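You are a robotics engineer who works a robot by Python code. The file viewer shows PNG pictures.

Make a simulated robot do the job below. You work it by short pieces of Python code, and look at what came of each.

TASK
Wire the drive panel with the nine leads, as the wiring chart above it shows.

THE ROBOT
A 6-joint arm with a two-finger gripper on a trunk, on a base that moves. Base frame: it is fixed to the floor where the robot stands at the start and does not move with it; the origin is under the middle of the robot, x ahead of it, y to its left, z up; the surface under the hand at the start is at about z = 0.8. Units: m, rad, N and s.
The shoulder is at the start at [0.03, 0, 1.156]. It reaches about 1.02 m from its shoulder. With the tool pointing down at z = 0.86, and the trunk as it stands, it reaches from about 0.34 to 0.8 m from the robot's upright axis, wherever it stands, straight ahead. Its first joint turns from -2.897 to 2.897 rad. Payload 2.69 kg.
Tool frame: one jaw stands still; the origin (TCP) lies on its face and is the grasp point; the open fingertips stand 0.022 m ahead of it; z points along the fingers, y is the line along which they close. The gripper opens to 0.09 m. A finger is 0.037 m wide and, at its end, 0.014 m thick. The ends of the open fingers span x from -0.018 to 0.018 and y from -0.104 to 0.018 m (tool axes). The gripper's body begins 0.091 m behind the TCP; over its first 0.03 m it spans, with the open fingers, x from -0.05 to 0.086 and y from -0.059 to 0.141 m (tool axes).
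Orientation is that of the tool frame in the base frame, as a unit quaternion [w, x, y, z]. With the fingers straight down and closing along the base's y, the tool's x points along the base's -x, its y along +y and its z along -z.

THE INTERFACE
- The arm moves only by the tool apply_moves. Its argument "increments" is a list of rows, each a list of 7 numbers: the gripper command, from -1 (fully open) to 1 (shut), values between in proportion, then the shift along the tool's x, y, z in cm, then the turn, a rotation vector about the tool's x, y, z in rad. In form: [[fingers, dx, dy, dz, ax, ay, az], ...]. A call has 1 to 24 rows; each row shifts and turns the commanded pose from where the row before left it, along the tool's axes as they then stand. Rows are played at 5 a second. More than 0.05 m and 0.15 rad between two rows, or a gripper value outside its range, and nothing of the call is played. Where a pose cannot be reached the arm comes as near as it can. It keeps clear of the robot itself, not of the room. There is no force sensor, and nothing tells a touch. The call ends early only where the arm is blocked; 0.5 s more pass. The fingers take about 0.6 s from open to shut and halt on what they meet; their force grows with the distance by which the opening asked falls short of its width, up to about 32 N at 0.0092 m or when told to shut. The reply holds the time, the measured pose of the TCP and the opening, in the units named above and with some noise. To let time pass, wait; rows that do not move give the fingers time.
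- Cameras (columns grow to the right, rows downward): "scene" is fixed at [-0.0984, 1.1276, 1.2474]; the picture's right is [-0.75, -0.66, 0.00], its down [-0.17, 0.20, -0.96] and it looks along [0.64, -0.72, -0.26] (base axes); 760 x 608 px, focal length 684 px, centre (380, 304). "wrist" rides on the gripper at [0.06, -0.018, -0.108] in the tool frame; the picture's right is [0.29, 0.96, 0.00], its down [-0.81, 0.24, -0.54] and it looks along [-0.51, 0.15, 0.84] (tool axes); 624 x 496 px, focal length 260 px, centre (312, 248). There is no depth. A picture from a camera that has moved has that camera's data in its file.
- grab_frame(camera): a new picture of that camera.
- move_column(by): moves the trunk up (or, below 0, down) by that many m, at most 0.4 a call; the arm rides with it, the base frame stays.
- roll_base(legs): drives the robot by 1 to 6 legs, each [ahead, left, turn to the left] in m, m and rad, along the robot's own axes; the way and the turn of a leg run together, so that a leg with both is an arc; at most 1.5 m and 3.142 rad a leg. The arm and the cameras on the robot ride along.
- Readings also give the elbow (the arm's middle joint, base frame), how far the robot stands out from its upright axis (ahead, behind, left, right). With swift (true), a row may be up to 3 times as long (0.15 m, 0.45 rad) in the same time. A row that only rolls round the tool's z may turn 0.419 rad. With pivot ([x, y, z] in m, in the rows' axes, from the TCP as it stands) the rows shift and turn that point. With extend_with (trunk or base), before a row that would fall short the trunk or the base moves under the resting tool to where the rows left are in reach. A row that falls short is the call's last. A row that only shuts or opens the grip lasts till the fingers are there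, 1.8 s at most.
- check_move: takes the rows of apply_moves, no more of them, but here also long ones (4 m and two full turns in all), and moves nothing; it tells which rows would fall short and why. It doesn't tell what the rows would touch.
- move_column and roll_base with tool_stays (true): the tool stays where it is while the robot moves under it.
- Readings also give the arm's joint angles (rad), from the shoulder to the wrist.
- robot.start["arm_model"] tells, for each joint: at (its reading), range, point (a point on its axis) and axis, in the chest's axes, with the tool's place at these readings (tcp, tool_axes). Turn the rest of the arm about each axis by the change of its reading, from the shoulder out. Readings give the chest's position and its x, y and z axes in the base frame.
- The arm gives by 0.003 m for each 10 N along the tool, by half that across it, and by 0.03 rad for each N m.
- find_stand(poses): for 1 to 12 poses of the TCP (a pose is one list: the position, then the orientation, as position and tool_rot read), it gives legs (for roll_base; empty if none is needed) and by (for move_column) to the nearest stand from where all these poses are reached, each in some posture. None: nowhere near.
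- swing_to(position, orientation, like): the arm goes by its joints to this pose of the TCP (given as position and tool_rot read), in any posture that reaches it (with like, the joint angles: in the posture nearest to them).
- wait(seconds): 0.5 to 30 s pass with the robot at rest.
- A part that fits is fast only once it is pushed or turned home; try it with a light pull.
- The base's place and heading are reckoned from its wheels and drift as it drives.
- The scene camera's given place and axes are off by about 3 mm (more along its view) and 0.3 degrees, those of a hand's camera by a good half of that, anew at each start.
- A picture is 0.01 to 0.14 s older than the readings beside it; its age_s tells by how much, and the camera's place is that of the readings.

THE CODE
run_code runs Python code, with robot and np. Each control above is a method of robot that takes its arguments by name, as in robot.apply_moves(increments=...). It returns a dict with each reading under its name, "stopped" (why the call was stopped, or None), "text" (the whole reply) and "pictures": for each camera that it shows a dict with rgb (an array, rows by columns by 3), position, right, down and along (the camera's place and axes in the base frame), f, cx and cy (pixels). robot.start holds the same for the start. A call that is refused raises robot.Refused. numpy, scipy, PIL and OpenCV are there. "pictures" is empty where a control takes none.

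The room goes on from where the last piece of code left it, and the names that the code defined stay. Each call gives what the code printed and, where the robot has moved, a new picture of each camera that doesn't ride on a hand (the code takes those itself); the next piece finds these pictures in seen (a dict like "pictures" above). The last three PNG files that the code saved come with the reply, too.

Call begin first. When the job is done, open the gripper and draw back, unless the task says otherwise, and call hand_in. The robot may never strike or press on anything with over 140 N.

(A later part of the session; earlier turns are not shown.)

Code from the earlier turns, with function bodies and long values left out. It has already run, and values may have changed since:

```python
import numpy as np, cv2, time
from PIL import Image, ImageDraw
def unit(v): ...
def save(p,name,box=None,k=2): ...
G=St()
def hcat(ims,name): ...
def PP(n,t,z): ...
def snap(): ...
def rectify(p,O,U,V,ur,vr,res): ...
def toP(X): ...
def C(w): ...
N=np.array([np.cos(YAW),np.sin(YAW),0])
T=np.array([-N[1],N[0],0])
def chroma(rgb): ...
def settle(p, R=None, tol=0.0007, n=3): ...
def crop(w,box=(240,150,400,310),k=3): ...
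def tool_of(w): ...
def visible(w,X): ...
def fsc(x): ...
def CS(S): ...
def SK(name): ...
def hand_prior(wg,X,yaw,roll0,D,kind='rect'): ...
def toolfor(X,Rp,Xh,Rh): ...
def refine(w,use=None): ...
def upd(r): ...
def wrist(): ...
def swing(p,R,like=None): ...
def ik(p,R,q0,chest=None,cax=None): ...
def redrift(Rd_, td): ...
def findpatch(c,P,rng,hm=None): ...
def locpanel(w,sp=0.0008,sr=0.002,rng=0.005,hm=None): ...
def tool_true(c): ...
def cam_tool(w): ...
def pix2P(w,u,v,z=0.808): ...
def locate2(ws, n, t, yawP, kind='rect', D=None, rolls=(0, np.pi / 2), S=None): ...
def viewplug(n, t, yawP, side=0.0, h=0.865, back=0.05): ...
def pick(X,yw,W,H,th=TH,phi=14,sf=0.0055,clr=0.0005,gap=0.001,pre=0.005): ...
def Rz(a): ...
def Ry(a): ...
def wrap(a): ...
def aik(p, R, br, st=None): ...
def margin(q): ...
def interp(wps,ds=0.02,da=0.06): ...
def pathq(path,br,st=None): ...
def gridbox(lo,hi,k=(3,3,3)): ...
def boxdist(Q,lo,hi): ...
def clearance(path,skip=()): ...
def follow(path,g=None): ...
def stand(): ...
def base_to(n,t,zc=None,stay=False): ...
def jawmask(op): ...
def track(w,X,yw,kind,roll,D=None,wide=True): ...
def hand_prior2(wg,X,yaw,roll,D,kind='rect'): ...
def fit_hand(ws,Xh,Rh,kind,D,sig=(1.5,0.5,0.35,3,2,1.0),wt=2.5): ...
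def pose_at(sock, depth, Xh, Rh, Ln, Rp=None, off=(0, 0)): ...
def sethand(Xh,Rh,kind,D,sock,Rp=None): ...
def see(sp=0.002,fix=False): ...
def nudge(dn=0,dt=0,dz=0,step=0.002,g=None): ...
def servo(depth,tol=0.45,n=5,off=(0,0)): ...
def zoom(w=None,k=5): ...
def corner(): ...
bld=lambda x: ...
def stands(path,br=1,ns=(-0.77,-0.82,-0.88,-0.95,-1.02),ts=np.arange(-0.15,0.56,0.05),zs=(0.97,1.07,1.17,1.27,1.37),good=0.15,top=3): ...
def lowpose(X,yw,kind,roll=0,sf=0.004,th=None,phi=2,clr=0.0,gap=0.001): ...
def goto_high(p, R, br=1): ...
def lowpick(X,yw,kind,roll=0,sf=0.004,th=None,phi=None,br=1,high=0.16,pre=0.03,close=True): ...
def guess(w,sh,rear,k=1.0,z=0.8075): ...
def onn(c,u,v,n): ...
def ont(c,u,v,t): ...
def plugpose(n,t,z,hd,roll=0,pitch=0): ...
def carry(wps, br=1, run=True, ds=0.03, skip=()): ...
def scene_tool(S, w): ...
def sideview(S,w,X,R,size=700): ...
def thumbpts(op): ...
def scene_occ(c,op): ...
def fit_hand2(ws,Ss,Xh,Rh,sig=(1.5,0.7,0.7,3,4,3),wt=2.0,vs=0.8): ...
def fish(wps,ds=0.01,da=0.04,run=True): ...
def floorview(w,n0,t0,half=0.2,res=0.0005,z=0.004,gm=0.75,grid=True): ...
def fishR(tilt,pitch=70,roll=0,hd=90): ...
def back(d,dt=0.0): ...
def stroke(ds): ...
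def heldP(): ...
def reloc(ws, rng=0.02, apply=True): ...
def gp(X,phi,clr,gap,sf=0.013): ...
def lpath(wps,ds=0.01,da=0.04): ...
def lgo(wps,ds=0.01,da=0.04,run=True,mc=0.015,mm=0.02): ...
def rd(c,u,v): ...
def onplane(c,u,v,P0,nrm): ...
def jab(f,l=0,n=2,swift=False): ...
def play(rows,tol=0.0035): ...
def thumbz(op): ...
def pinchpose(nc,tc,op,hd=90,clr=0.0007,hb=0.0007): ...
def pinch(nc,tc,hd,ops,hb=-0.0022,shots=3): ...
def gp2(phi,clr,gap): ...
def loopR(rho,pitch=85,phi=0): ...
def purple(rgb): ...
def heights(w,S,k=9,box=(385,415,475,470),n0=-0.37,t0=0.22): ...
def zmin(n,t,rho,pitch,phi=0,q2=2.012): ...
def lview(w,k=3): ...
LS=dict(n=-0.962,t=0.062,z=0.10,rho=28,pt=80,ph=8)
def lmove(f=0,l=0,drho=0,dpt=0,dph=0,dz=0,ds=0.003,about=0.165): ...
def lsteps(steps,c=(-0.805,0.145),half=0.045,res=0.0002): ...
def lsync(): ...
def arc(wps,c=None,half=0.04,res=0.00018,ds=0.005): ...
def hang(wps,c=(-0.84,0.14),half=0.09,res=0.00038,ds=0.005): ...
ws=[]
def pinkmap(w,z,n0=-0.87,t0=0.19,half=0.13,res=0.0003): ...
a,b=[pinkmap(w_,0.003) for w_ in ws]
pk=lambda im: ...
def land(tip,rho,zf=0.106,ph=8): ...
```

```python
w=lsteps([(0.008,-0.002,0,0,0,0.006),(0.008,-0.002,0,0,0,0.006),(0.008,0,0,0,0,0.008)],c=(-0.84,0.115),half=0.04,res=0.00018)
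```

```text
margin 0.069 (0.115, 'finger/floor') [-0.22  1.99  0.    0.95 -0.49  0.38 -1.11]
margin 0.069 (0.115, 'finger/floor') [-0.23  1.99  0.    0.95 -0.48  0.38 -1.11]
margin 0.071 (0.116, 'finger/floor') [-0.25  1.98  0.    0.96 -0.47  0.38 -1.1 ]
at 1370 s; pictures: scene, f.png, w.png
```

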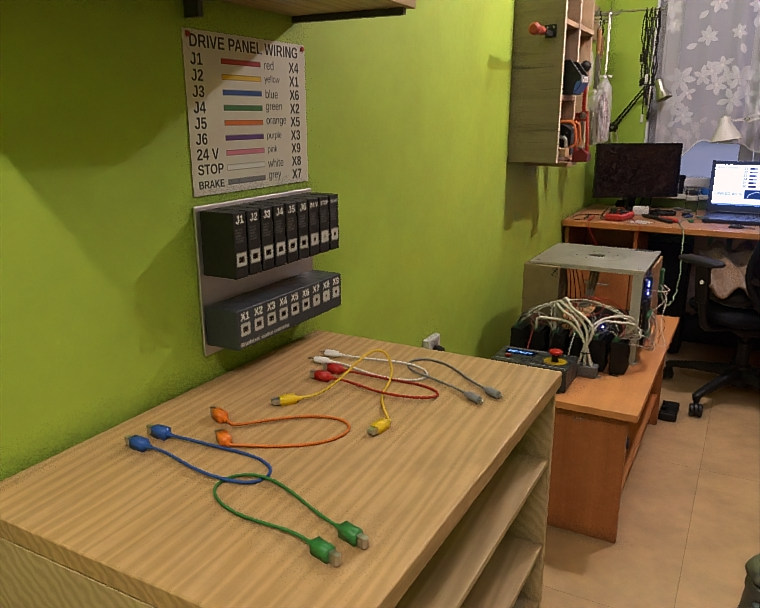

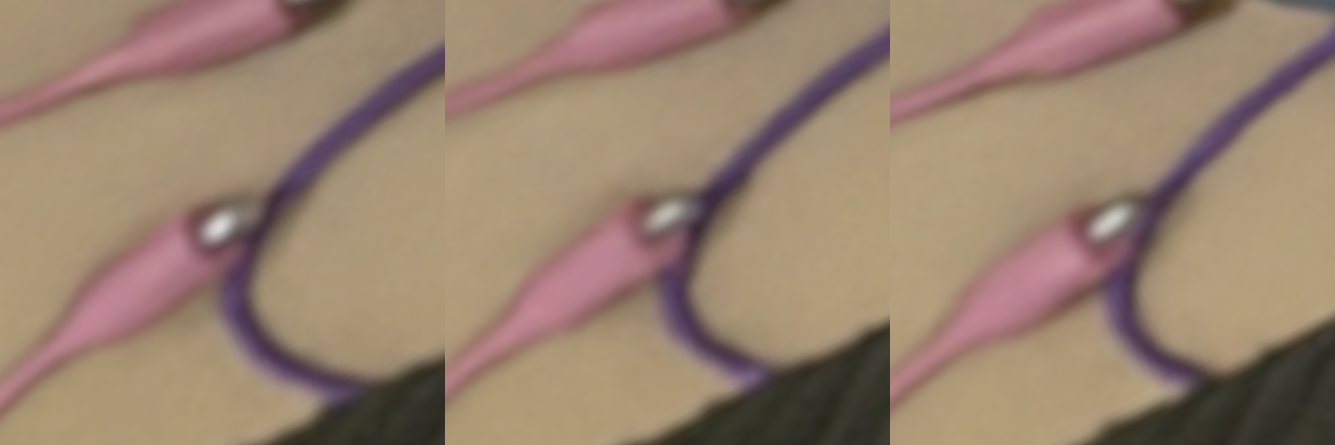

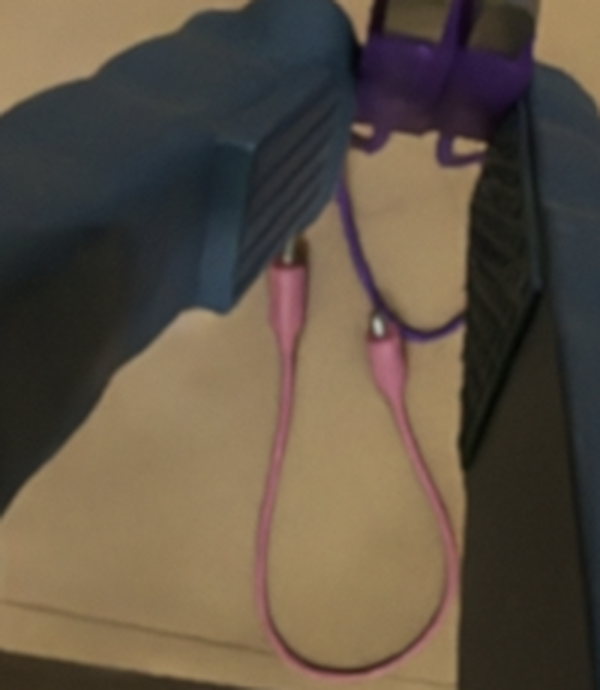

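```python
print(heldP())
def arc2(tip,hd,wps,half=0.05,res=0.0002,ds=0.005,c=None,shots=None):
    a=np.array([np.cos(np.radians(hd)),np.sin(np.radians(hd))]); lf=np.array([-a[1],a[0]]); fs=[]; c=tip if c is None else c
    for i,(f,l,z,rho,pt) in enumerate(wps):
        r=np.array(tip)+a*f+lf*l; lgo([(r[0],r[1],z,rho,pt,6)],ds=ds,da=0.03)
        if shots is None or i in shots: w=snap(); fs.append(floorview(w,c[0],c[1],half,res,z=0.005,grid=False))
    hcat(fs,'f.png'); save(w,'w.png',(150,30,430,330),2.3); return w
TIP=(-0.839,0.111)
w=arc2(TIP,124,[(-0.115,0.035,0.135,108,80),(-0.08,0.012,0.165,115,76),(-0.04,0.0,0.178,120,70),(0.0,-0.004,0.183,122,68),(0.04,-0.006,0.178,124,74),(0.07,-0.006,0.172,124,82)],shots=(1,4,5))
```

```text
[-0.7912  0.0079  0.118 ]
margin 0.077 (0.118, 'finger/floor') [-0.23  1.9   0.    1.16 -0.84  0.25 -0.84]
margin 0.148 (0.1346, 'finger/floor') [-0.37  1.83  0.    1.25 -1.08  0.29 -0.59]
margin 0.187 (0.1631, 'finger/floor') [-0.52  1.82  0.    1.28 -1.21  0.38 -0.4 ]
margin 0.240 (0.174, 'finger/floor') [-0.64  1.82  0.    1.29 -1.18  0.41 -0.35]
margin 0.211 (0.1754, 'finger/floor') [-0.67  1.8   0.    1.3  -1.07  0.31 -0.45]
margin 0.094 (0.1723, 'finger/floor') [-0.66  1.8   0.    1.31 -0.77  0.19 -0.76]
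at 1387 s; pictures: scene, f.png, w.png
```

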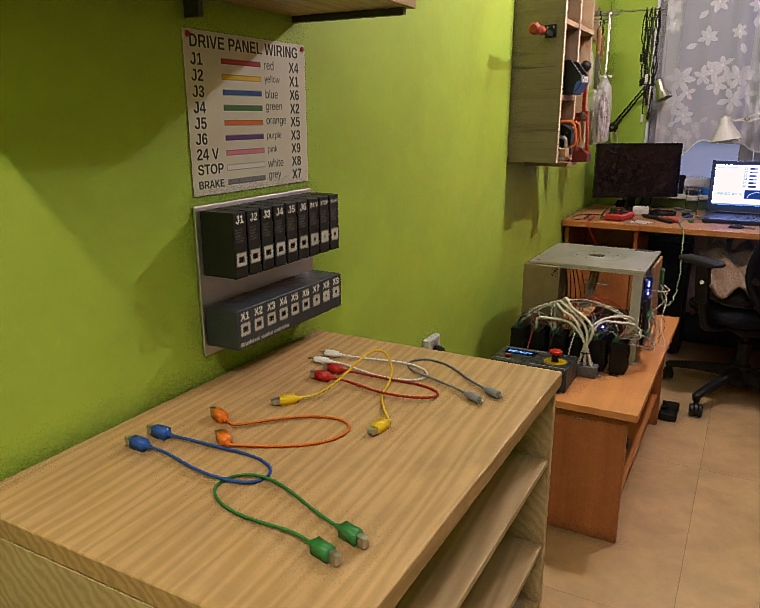

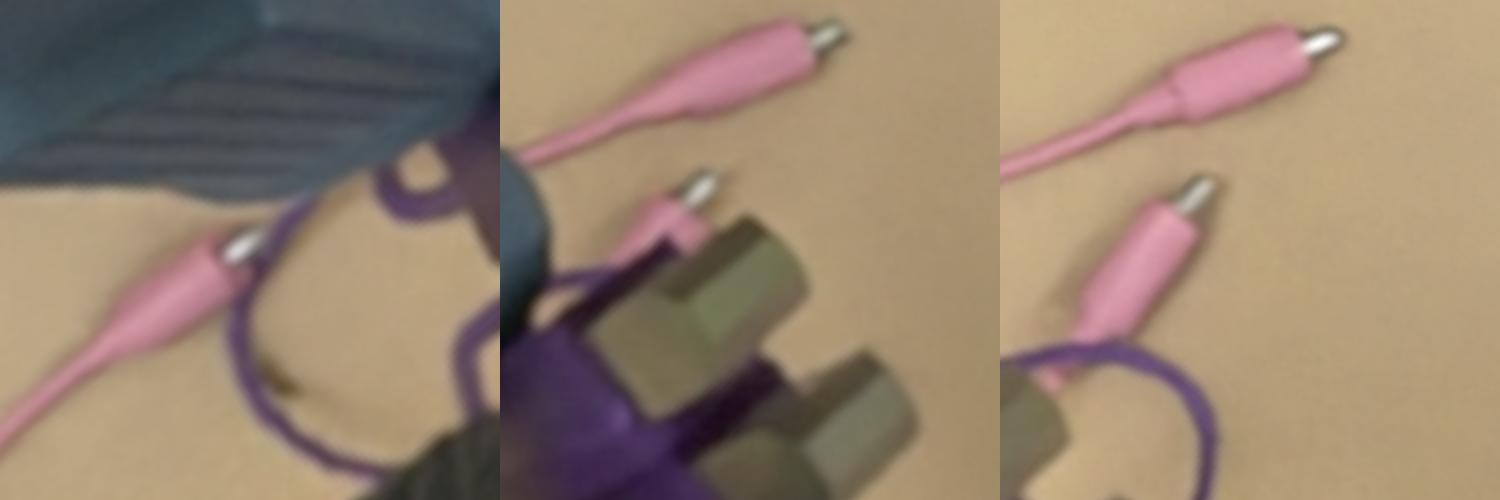

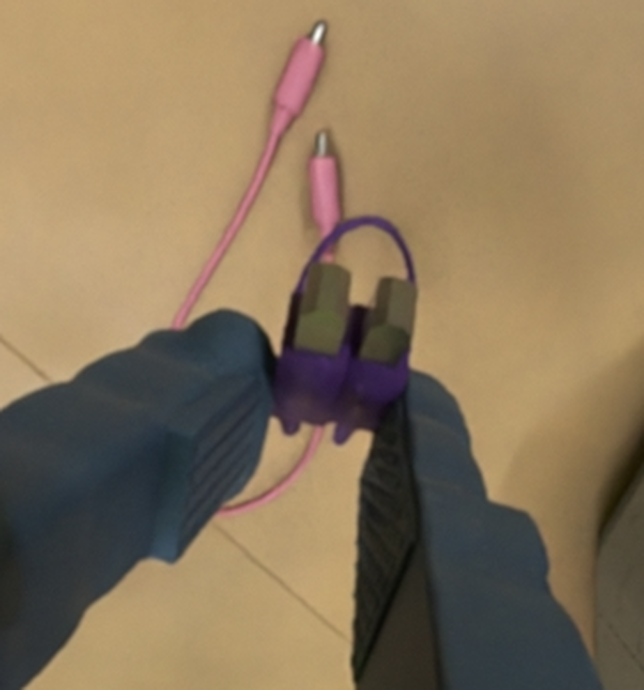

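```python
hp=heldP(); lgo([(hp[0],hp[1],0.25,115,76,6),(-0.84,0.06,0.25,102,76,8)],ds=0.015,da=0.05); base_to(-1.18,-0.11); print(stand(),heldP())
def fmap(w,c,half,res,z): return rectify(C(w),PP(c[0],c[1],z),-T,N,(-half,half),(-half,half),res).astype(float)
def ptip(w,c,hd,half=0.06,res=0.0004):
    im=fmap(w,c,half,res,0.0023); s=im.sum(-1)+20; pu=(im[...,2]-im[...,1])/s; rr=(im[...,0]-im[...,2])/s
    occ=rectify(dict(C(w),rgb=np.repeat((jawmask(w['open'])*255).astype(np.uint8)[...,None],3,2)),PP(c[0],c[1],0.0023),-T,N,(-half,half),(-half,half),res)[...,0]>0
    m=(pu>0.01)&(rr<0.06)&~occ; k,lab,st,_=cv2.connectedComponentsWithStats(m.astype(np.uint8))
    if k<2: return None
    m=np.isin(lab,[i for i in range(1,k) if st[i,4]>120]); v,u=np.nonzero(m)
    if len(v)==0: return None
    P=np.stack([c[0]+half-v*res,c[1]+half-u*res],1); a=np.array([np.cos(np.radians(hd)),np.sin(np.radians(hd))]); lf=np.array([-a[1],a[0]])
    f=(P-c)@a; l=(P-c)@lf; fm=np.percentile(f,99.5); k=f>fm-0.004
    return np.array([fm-0.002,l[k].mean()])
land((-0.783,0.06),102); w=lmove(0.012,0,0,0,0,0.004)
FA=np.array([-0.799,0.099]); print(ptip(w,FA,112)); floorview(w,FA[0],FA[1],0.06,0.0002,z=0.003).save('f.png'); save(w,'w.png',(150,170,350,400),3)
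```

```text
margin 0.094 (0.1723, 'finger/floor') [-0.43  1.61  0.    1.54 -0.88  0.27 -0.5 ]
[-1.181  -0.1106  0.9332] [-0.7619  0.0002  0.2492]
margin 0.164 (0.2136, 'finger/floor') [-0.38  1.7   0.    1.47 -0.98  0.26 -0.44]
margin 0.068 (0.106, 'finger/floor') [-0.16  1.99  0.    1.05 -0.69  0.29 -0.96]
margin 0.063 (0.104, 'finger/floor') [-0.18  2.    0.    1.04 -0.67  0.29 -0.96]
[-0.0409  0.0128]
at 1403 s; pictures: scene, f.png, w.png
```

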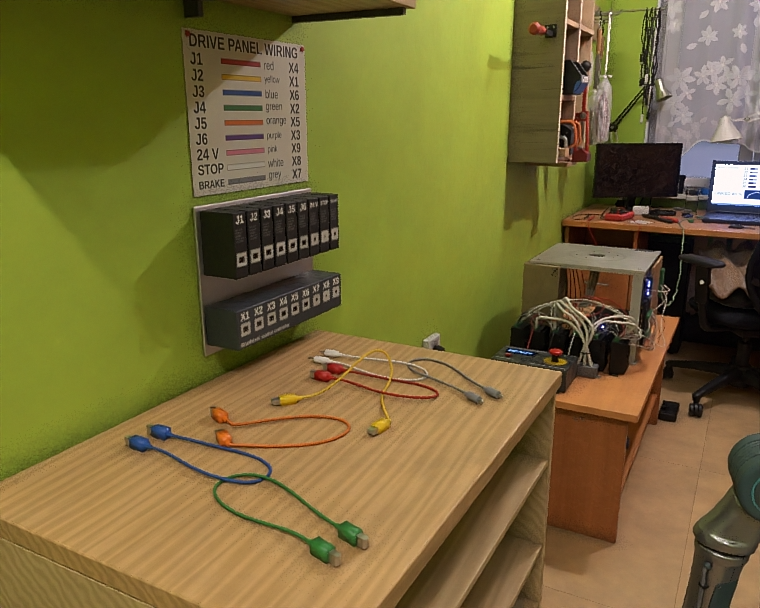

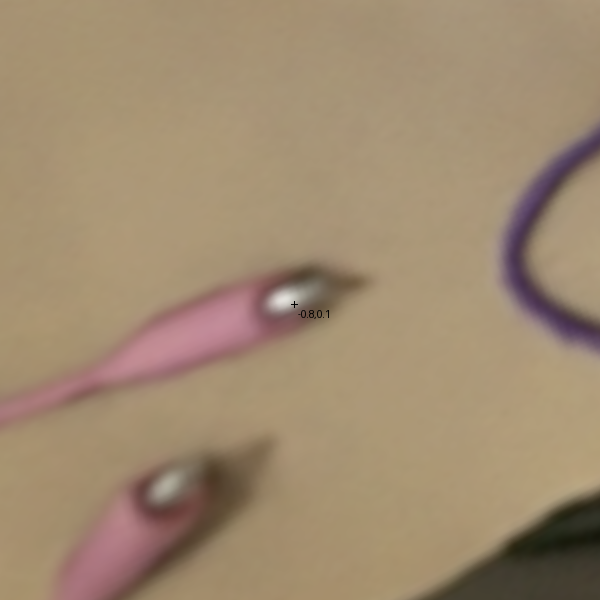

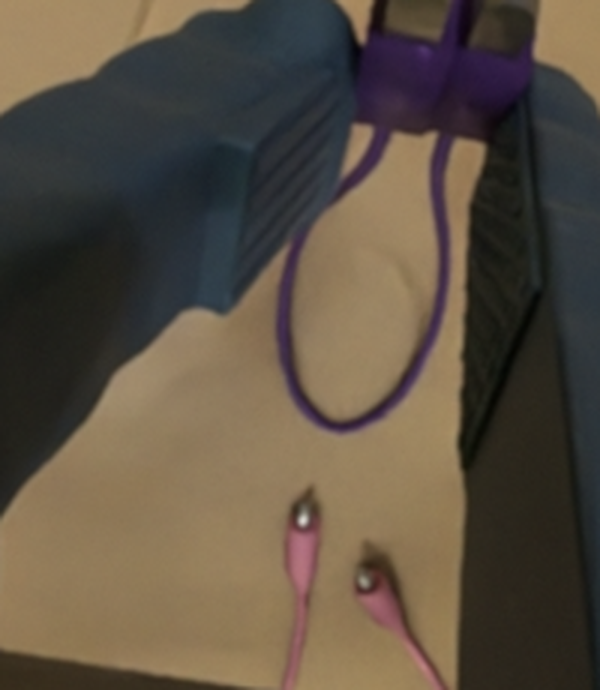

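```python
hp=heldP(); lgo([(hp[0]-0.015,hp[1]+0.06,0.215,100,76,8)],ds=0.012)
land((-0.826,0.092),98,ph=12); w=lmove(0.012,0,0,0,0,0.002)
FB=np.array([-0.834,0.123]); print(ptip(w,FB,110)); floorview(w,FB[0],FB[1]-0.01,0.05,0.00017,z=0.003).save('f.png'); save(w,'w.png',(150,170,350,400),3)
```

```text
margin 0.063 (0.104, 'finger/floor') [-0.37  1.7   0.    1.45 -0.91  0.27 -0.5 ]
margin 0.174 (0.213, 'thumb/floor') [-0.48  1.7   0.    1.49 -0.65  0.28 -0.62]
margin 0.073 (0.1058, 'thumb/floor') [-0.25  1.99  0.    1.13 -0.56  0.29 -0.93]
margin 0.054 (0.0998, 'thumb/floor') [-0.28  2.01  0.    1.1  -0.51  0.3  -0.95]
[-0.0249  0.026 ]
at 1416 s; pictures: scene, f.png, w.png
```

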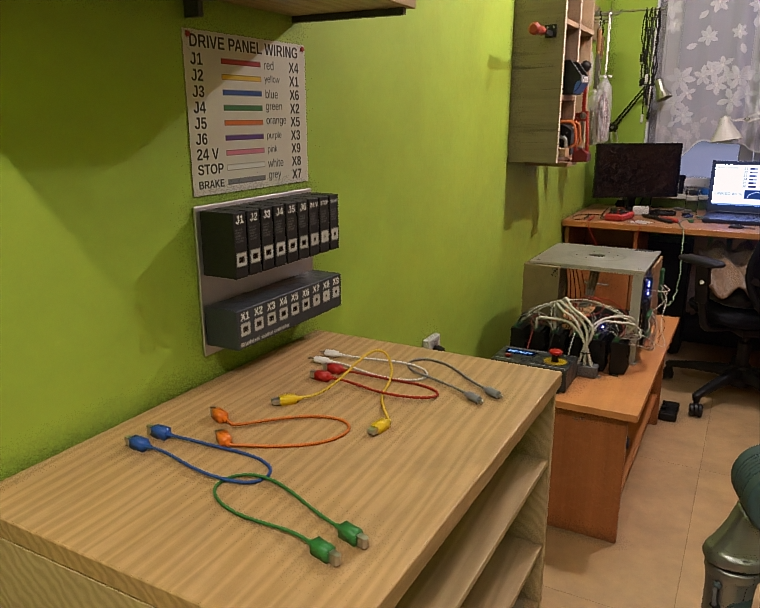

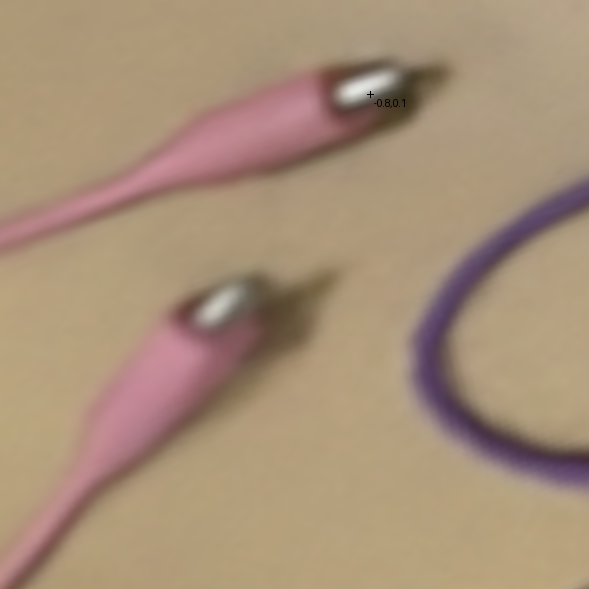

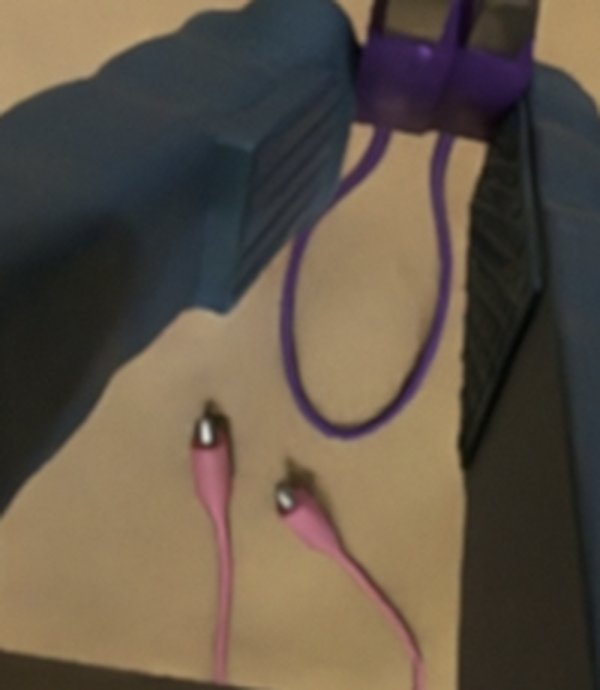

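```python
FB=np.array([-0.8375,0.119])
w=lmove(-0.025,-0.016,0,0,0,0.002); print(ptip(w,FB,105))
w=lsteps([(0.025,-0.002,0,0,0,0.002),(0.016,-0.002,0,0,0,0.002)],c=(-0.835,0.115),half=0.045,res=0.00018); print(ptip(w,FB,105))
```

```text
margin 0.054 (0.0998, 'thumb/floor') [-0.21  2.    0.    1.06 -0.51  0.33 -1.02]
[-0.0473  0.0137]
margin 0.054 (0.1028, 'thumb/floor') [-0.27  2.01  0.    1.05 -0.45  0.35 -1.02]
margin 0.054 (0.1028, 'thumb/floor') [-0.31  2.    0.    1.04 -0.41  0.36 -1.03]
[-0.018   0.0128]
at 1426 s; pictures: scene, f.png, w.png
```

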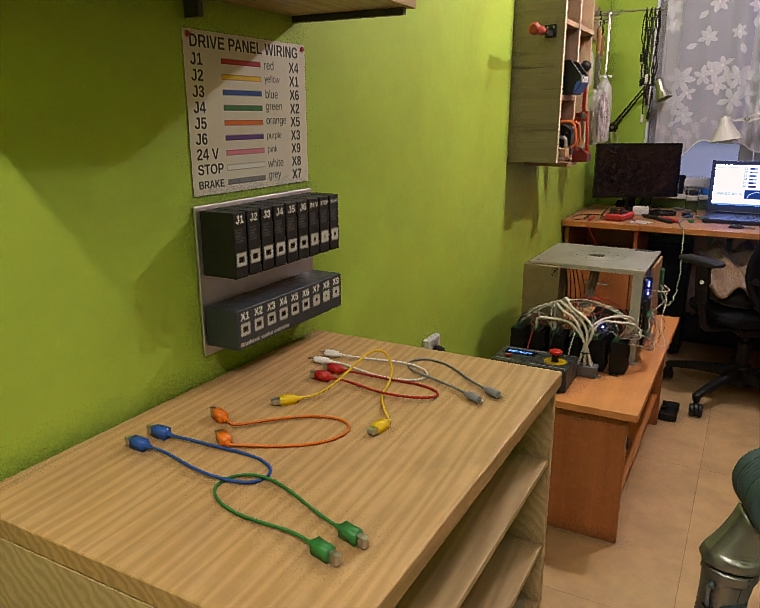

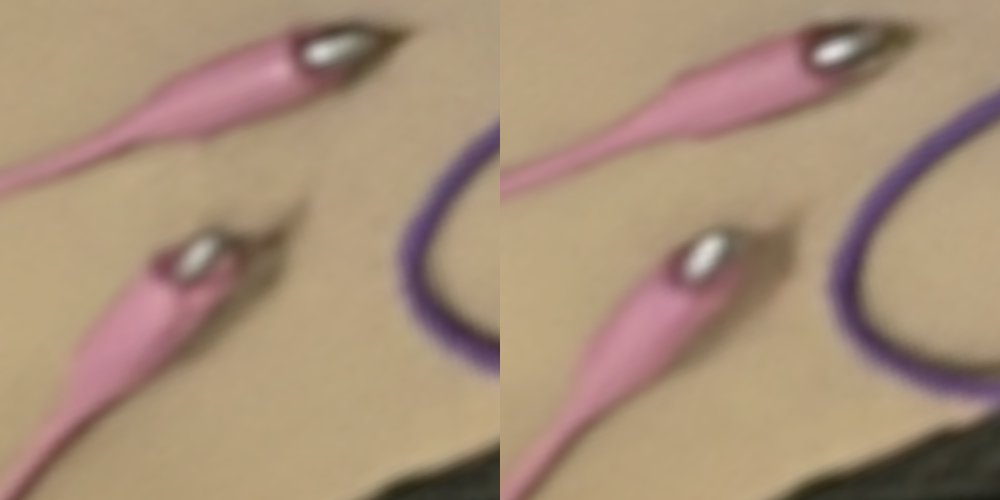

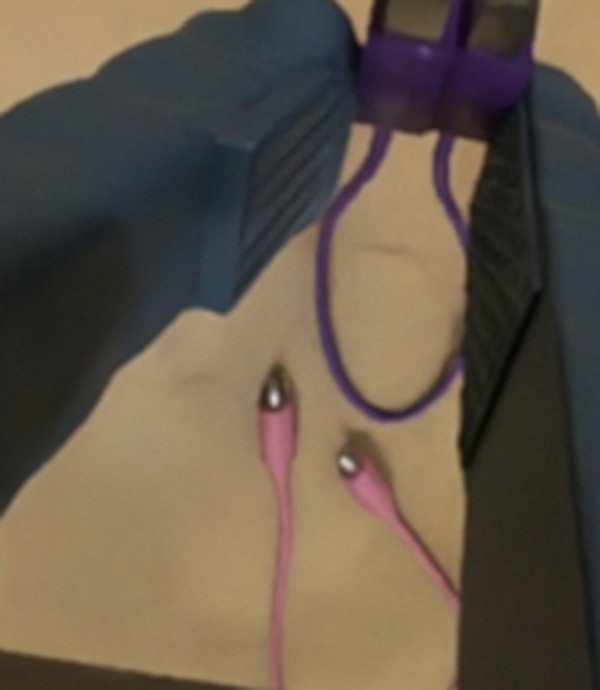

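```python
w=lsteps([(0.016,0.004,0,0,0,0.002),(0.010,0.003,0,0,0,0.002),(0.010,0.002,0,0,0,0.002)],c=(-0.835,0.125),half=0.04,res=0.00018)
```

```text
margin 0.055 (0.1038, 'thumb/floor') [-0.35  2.    0.    1.04 -0.39  0.36 -1.01]
margin 0.055 (0.1038, 'thumb/floor') [-0.37  2.    0.    1.04 -0.37  0.35 -1.01]
margin 0.056 (0.1038, 'thumb/floor') [-0.4   2.    0.    1.04 -0.35  0.36 -1.  ]
at 1434 s; pictures: scene, f.png, w.png
```

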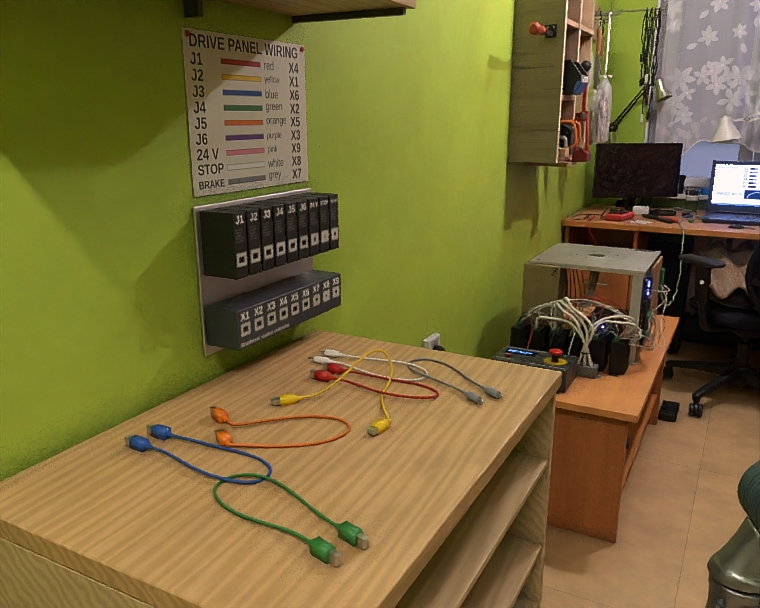

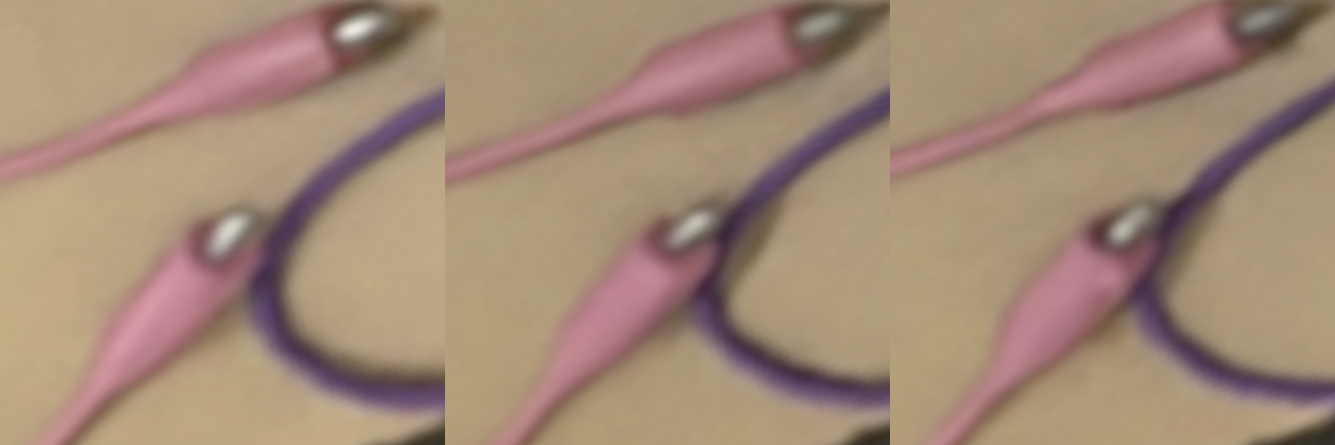

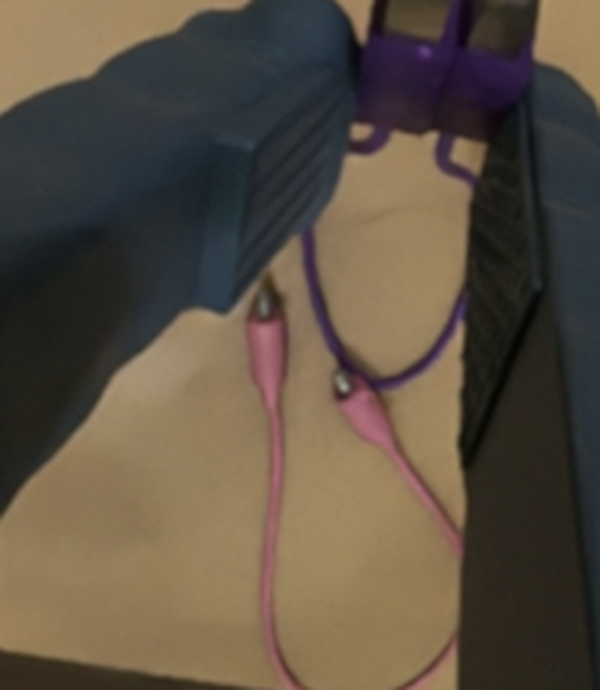

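```python
def jiggle(n,f=0.018,l=0.0):
    r=np.radians(LS['rho']); a=N*np.cos(r)+T*np.sin(r); lf=-N*np.sin(r)+T*np.cos(r); d=G.cR.T@(a*f+lf*l)*100; rows=[]
    for i in range(n): rows+=[[G.g]+[float(v) for v in -d]+[0,0,0],[G.g,0,0,0,0,0,0],[G.g]+[float(v) for v in d]+[0,0,0],[G.g,0,0,0,0,0,0]]
    play(rows)
fs=[]
jiggle(4,0.022); w=snap(); fs.append(floorview(w,-0.835,0.125,0.04,0.00018,z=0.003,grid=False))
w=lmove(0.012,0.004,0,0,0,0.002); jiggle(4,0.03); w=snap(); fs.append(floorview(w,-0.835,0.125,0.04,0.00018,z=0.003,grid=False))
hcat(fs,'f.png'); save(w,'w.png',(150,170,350,400),3)
```

```text
margin 0.056 (0.1038, 'thumb/floor') [-0.42  2.    0.    1.05 -0.33  0.35 -0.99]
at 1446 s; pictures: scene, f.png, w.png
```

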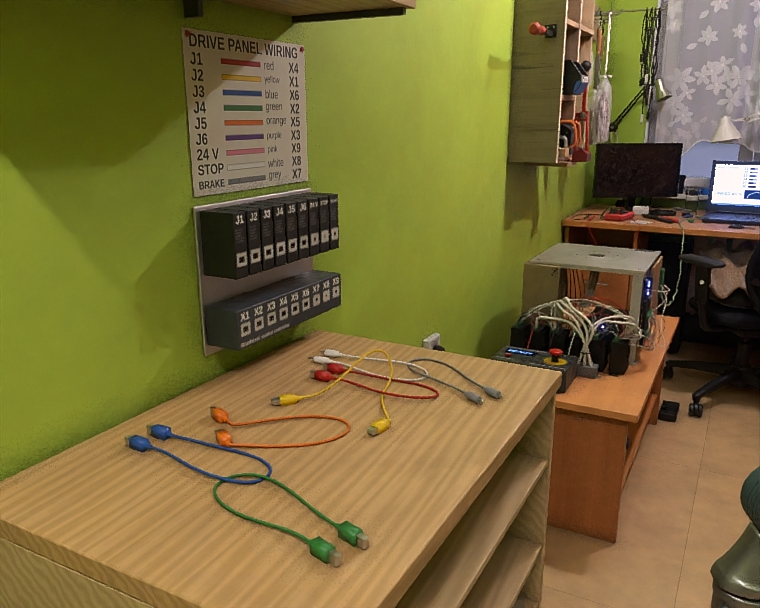

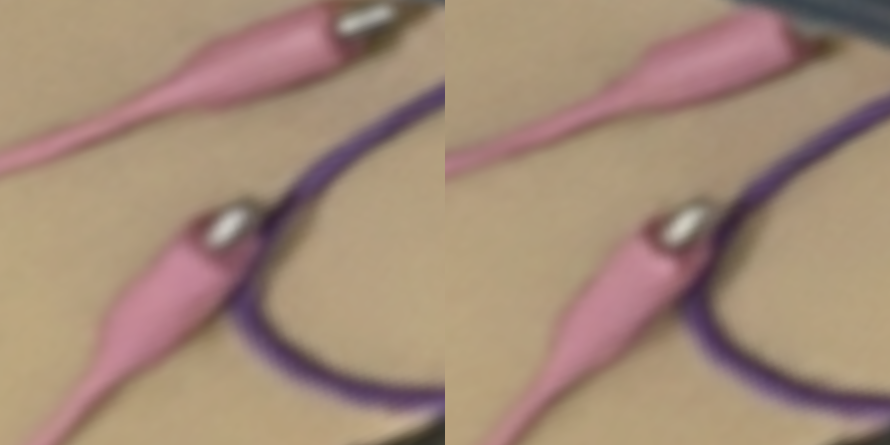

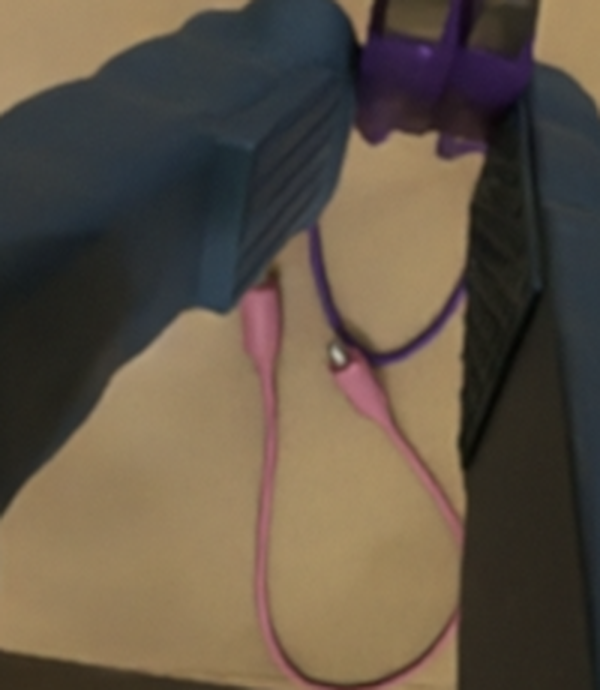

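```python
w=lmove(-0.05,0,0,0,0,0.01,ds=0.008); hp=heldP(); lgo([(hp[0]+0.005,hp[1]+0.05,0.215,100,76,8)],ds=0.012)
land((-0.771,0.066),104,ph=10); w=lmove(0.012,0,0,0,0,0.01)
FA=np.array([-0.7985,0.0995]); e=ptip(w,FA,112); print(e)
def steer(F,hd,goal,dz=0.01,step=0.012,n=6):
    # push the tip to `goal` along the axis, aiming the root-tip line at the face
    a=np.array([np.cos(np.radians(hd)),np.sin(np.radians(hd))]); lf=np.array([-a[1],a[0]]); w=snap()
    for i in range(n):
        e=ptip(w,F,hd); print('tip',(e*1000).round(1))
        if e[0]>goal-0.001: break
        tip=F+a*e[0]+lf*e[1]; d=unit(F+a*0.004-tip); ang=np.clip(wrap(np.arctan2(d[1],d[0])-np.radians(hd)),-0.45,0.45)+np.radians(hd); d=np.array([np.cos(ang),np.sin(ang)])
        root=np.array([LS['n'],LS['t']]); dist=np.linalg.norm(tip-root); new=tip-d*(dist-min(step,goal-e[0]+0.002)); rho=np.degrees(ang)-6
        z=zmin(new[0],new[1],rho,80,LS['ph'])[0]+dz; lgo([(new[0],new[1],z,rho,80,LS['ph'])],ds=0.005,da=0.03); LS.update(n=new[0],t=new[1],z=z,rho=rho); w=snap()
    return w
w=steer(FA,112,-0.014); floorview(w,FA[0],FA[1],0.05,0.00018,z=0.003).save('f.png'); save(w,'w.png',(150,170,350,400),3)
```

```text
margin 0.056 (0.1038, 'thumb/floor') [-0.31  1.98  0.    1.11 -0.47  0.31 -0.97]
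margin 0.081 (0.1098, 'thumb/floor') [-0.47  1.7   0.    1.49 -0.9   0.25 -0.4 ]
margin 0.151 (0.2007, 'wrist/table') [-0.38  1.71  0.    1.39 -0.75  0.33 -0.72]
margin 0.056 (0.1104, 'finger/floor') [-0.17  2.    0.    0.96 -0.53  0.38 -1.16]
margin 0.056 (0.1104, 'finger/floor') [-0.2   1.98  0.    1.01 -0.53  0.37 -1.13]
[-0.05    0.0078]
tip [-50.   8.]
margin 0.081 (0.1124, 'finger/floor') [-0.21  1.98  0.    1.06 -0.53  0.33 -1.  ]
tip [-33.4   7.4]
margin 0.081 (0.1114, 'finger/floor') [-0.23  1.98  0.    1.08 -0.5   0.31 -0.95]
tip [-21.1   6.3]
margin 0.079 (0.1094, 'finger/floor') [-0.25  1.98  0.    1.09 -0.47  0.3  -0.92]
tip [-9.3  5.5]
at 1466 s; pictures: scene, f.png, w.png
```

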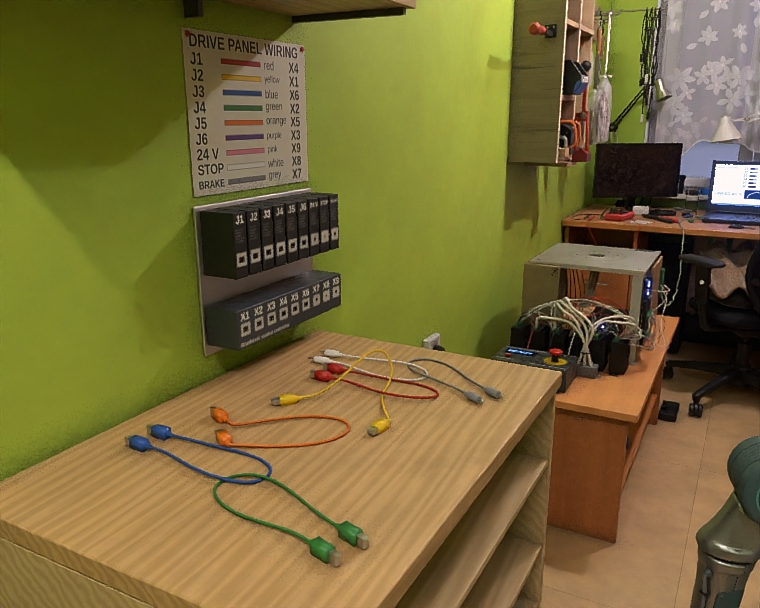

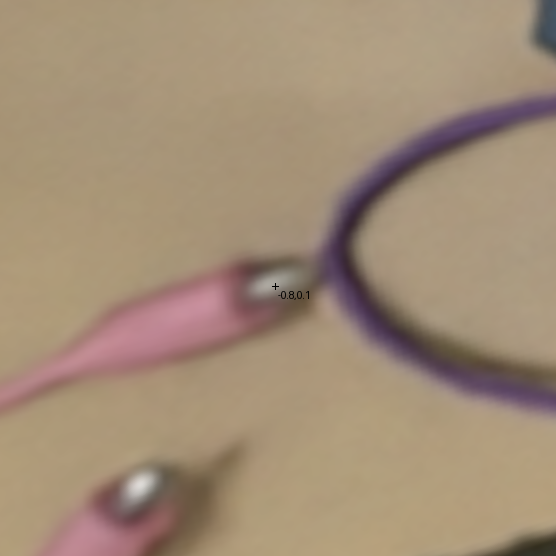

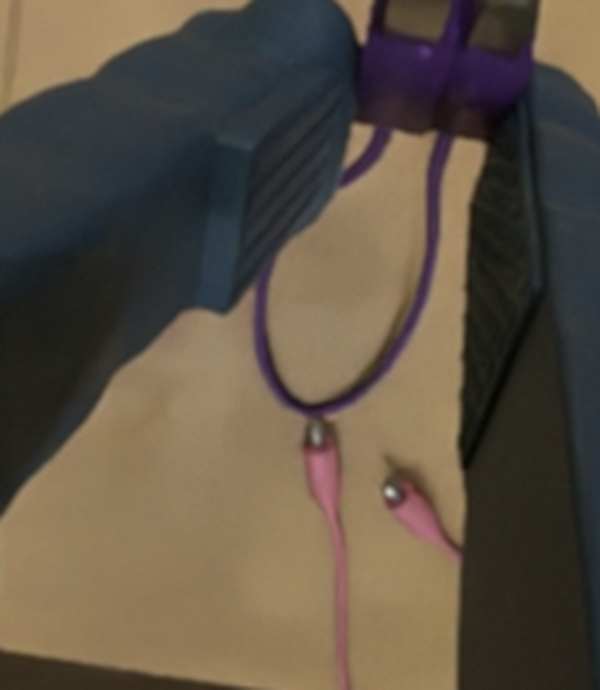

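```python
print(LS); w=lmove(0.016,0.002,0,0,0,0.01); f0=floorview(w,FA[0],FA[1],0.04,0.0002,z=0.003,grid=False); f0.save('s.png')
TIP=(-0.7985,0.099); a_=np.array([np.cos(np.radians(111)),np.sin(np.radians(111))]); r_=np.array([LS['n'],LS['t']])-TIP; l0=r_@[-a_[1],a_[0]]; print(r_@a_,l0)
w=arc2(TIP,111,[(-0.115,l0*0.7,0.14,101,80),(-0.08,l0*0.4,0.165,104,76),(-0.04,0.0,0.178,107,70),(0.0,-0.004,0.183,109,66),(0.04,-0.005,0.178,110,72),(0.07,-0.005,0.172,111,82)],shots=(1,2,5))
```

```text
{'n': np.float64(-0.7773492563886837), 't': np.float64(-0.06066990033667381), 'z': 0.109, 'rho': np.float64(91.86882759396036), 'pt': 80, 'ph': 10}
margin 0.079 (0.1094, 'finger/floor') [-0.29  1.98  0.    1.09 -0.43  0.31 -0.91]
-0.14087264642103267 0.03412048467008735
margin 0.082 (0.1104, 'finger/floor') [-0.37  1.88  0.    1.28 -0.94  0.19 -0.47]
margin 0.092 (0.1396, 'finger/floor') [-0.5   1.82  0.    1.32 -0.95  0.26 -0.39]
margin 0.160 (0.1631, 'finger/floor') [-0.65  1.82  0.    1.26 -0.85  0.4  -0.41]
margin 0.224 (0.174, 'finger/floor') [-0.77  1.84  0.    1.19 -0.75  0.51 -0.44]
margin 0.224 (0.1747, 'finger/floor') [-0.8   1.82  0.    1.19 -0.62  0.42 -0.55]
margin 0.165 (0.1723, 'finger/floor') [-0.77  1.81  0.    1.23 -0.35  0.26 -0.84]
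at 1487 s; pictures: scene, s.png, f.png, w.png
```

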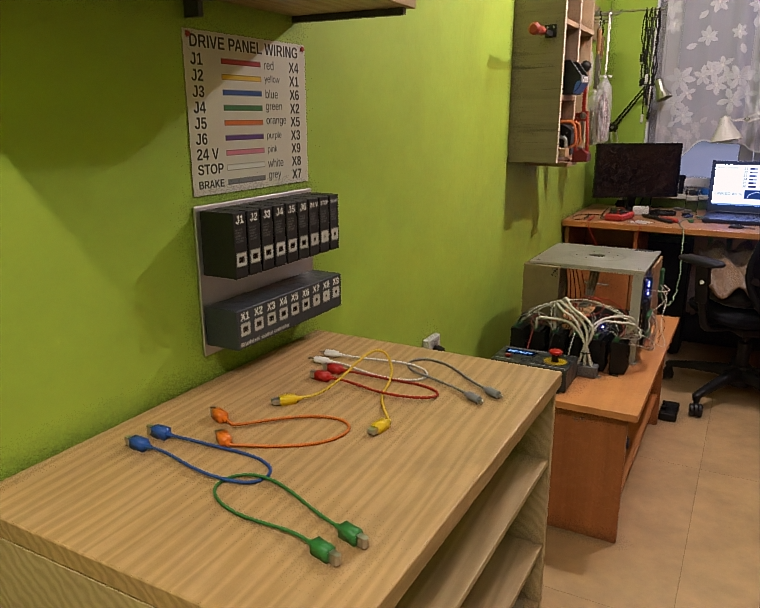

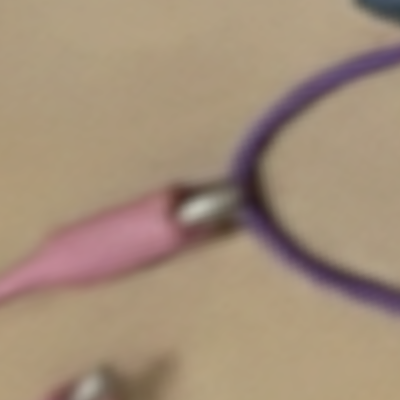

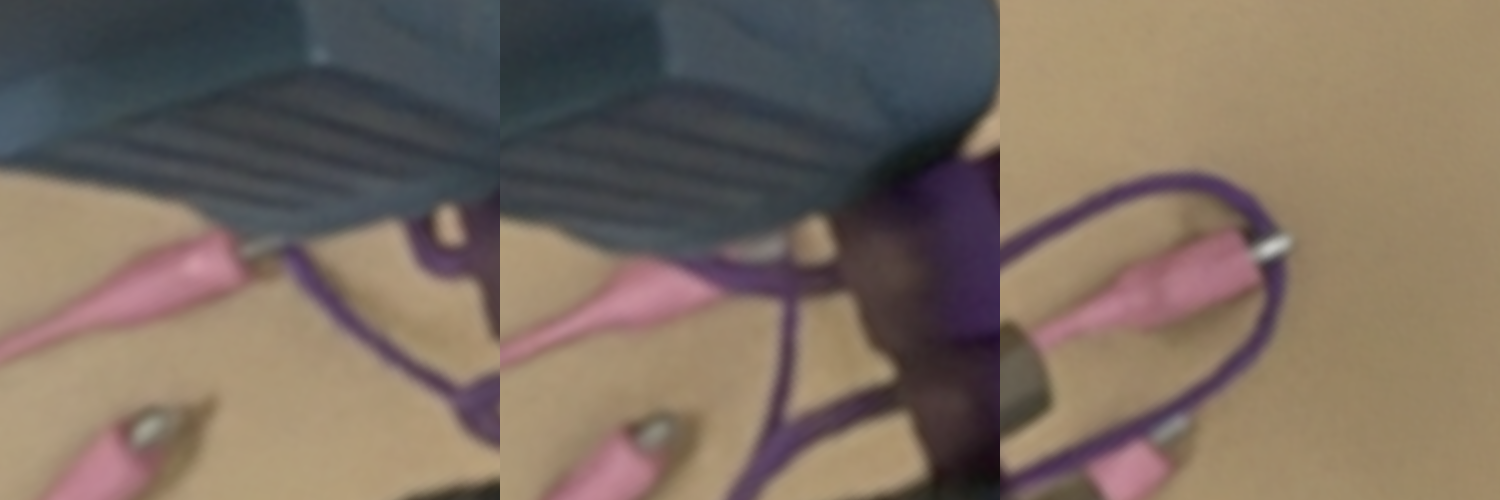

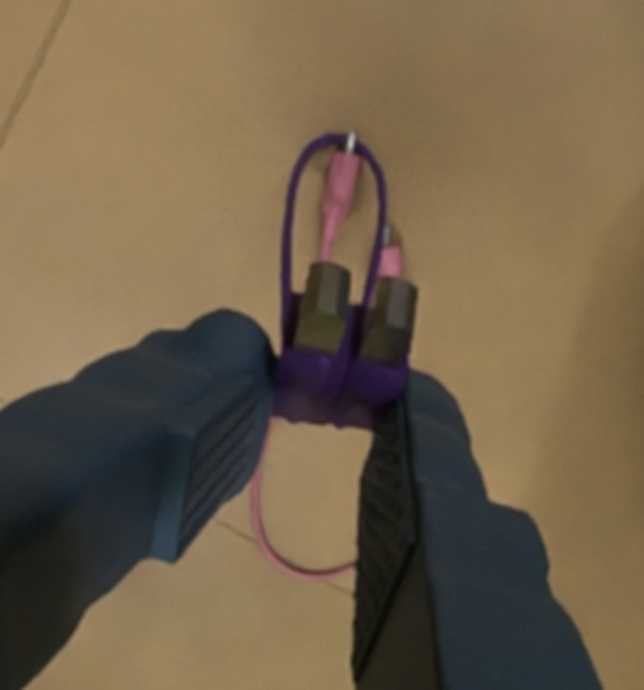

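```python
w=arc2(TIP,111,[(0.088,-0.005,0.174,111,82),(0.098,-0.005,0.186,111,82),(0.108,-0.005,0.197,111,82)],c=(-0.805,0.115),half=0.045)
```

```text
margin 0.165 (0.1723, 'finger/floor') [-0.8   1.81  0.    1.21 -0.31  0.28 -0.85]
margin 0.184 (0.1743, 'finger/floor') [-0.82  1.78  0.    1.24 -0.29  0.29 -0.85]
margin 0.185 (0.1863, 'finger/floor') [-0.84  1.75  0.    1.27 -0.28  0.29 -0.84]
at 1494 s; pictures: scene, f.png, w.png
```

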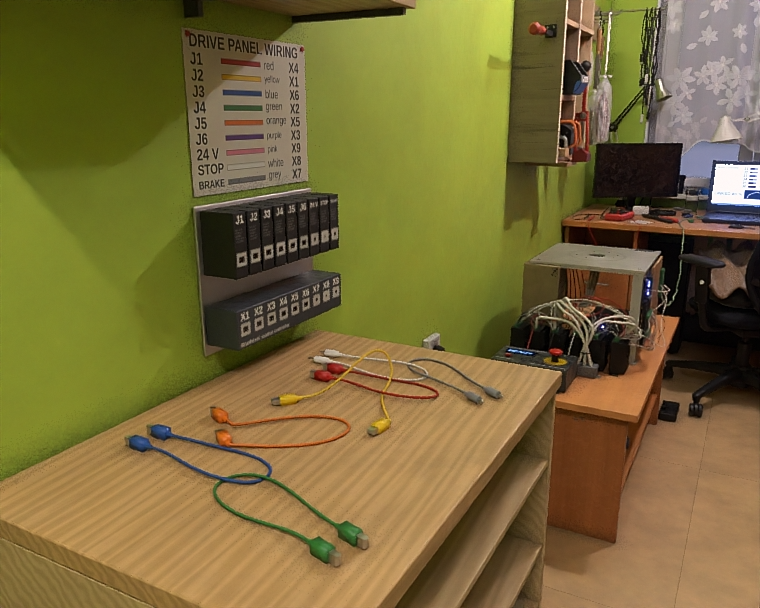

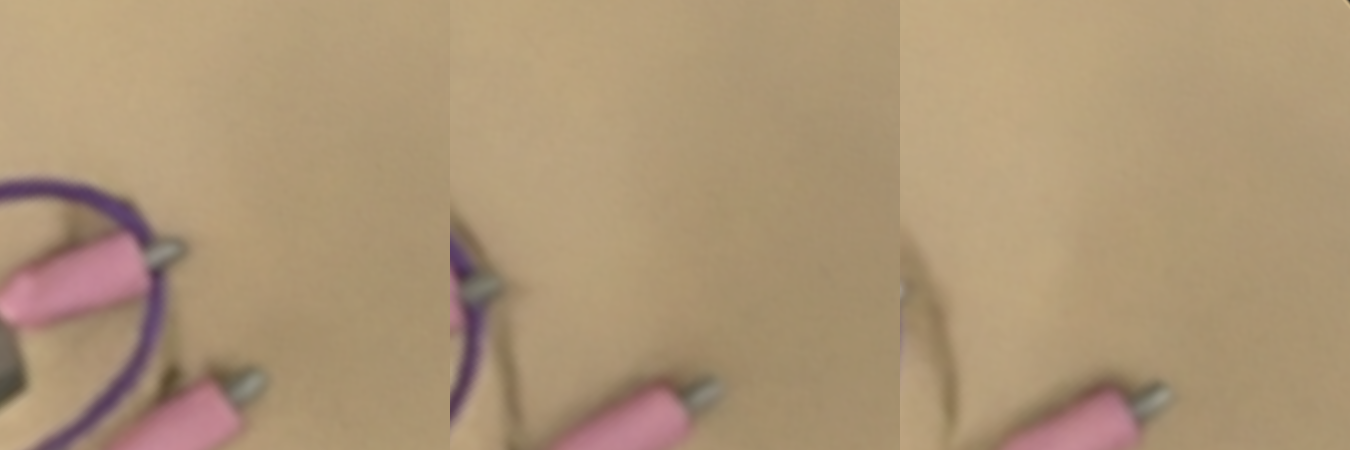

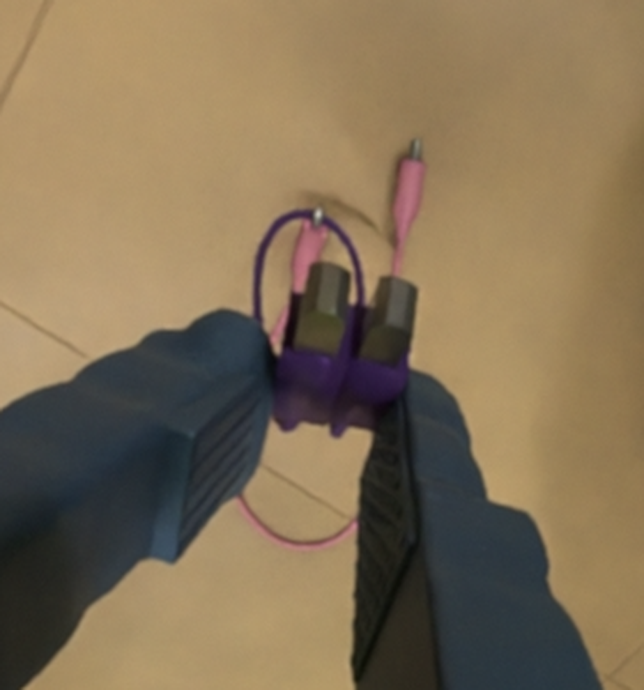

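```python
print(heldP())
w=hang([(-0.842,0.203,0.203,105,90,6),(-0.858,0.207,0.209,98,90,6)],c=(-0.84,0.18),half=0.07,res=0.00025)
```

```text
[-0.8325  0.2016  0.197 ]
margin 0.056 (0.1973, 'finger/floor') [-0.78  1.71  0.    1.37  0.34  0.16 -1.39]
margin 0.026 (0.2062, 'finger/floor') [-0.81  1.69  0.    1.42  0.53  0.13 -1.44]
at 1501 s; pictures: scene, f.png, w.png
```

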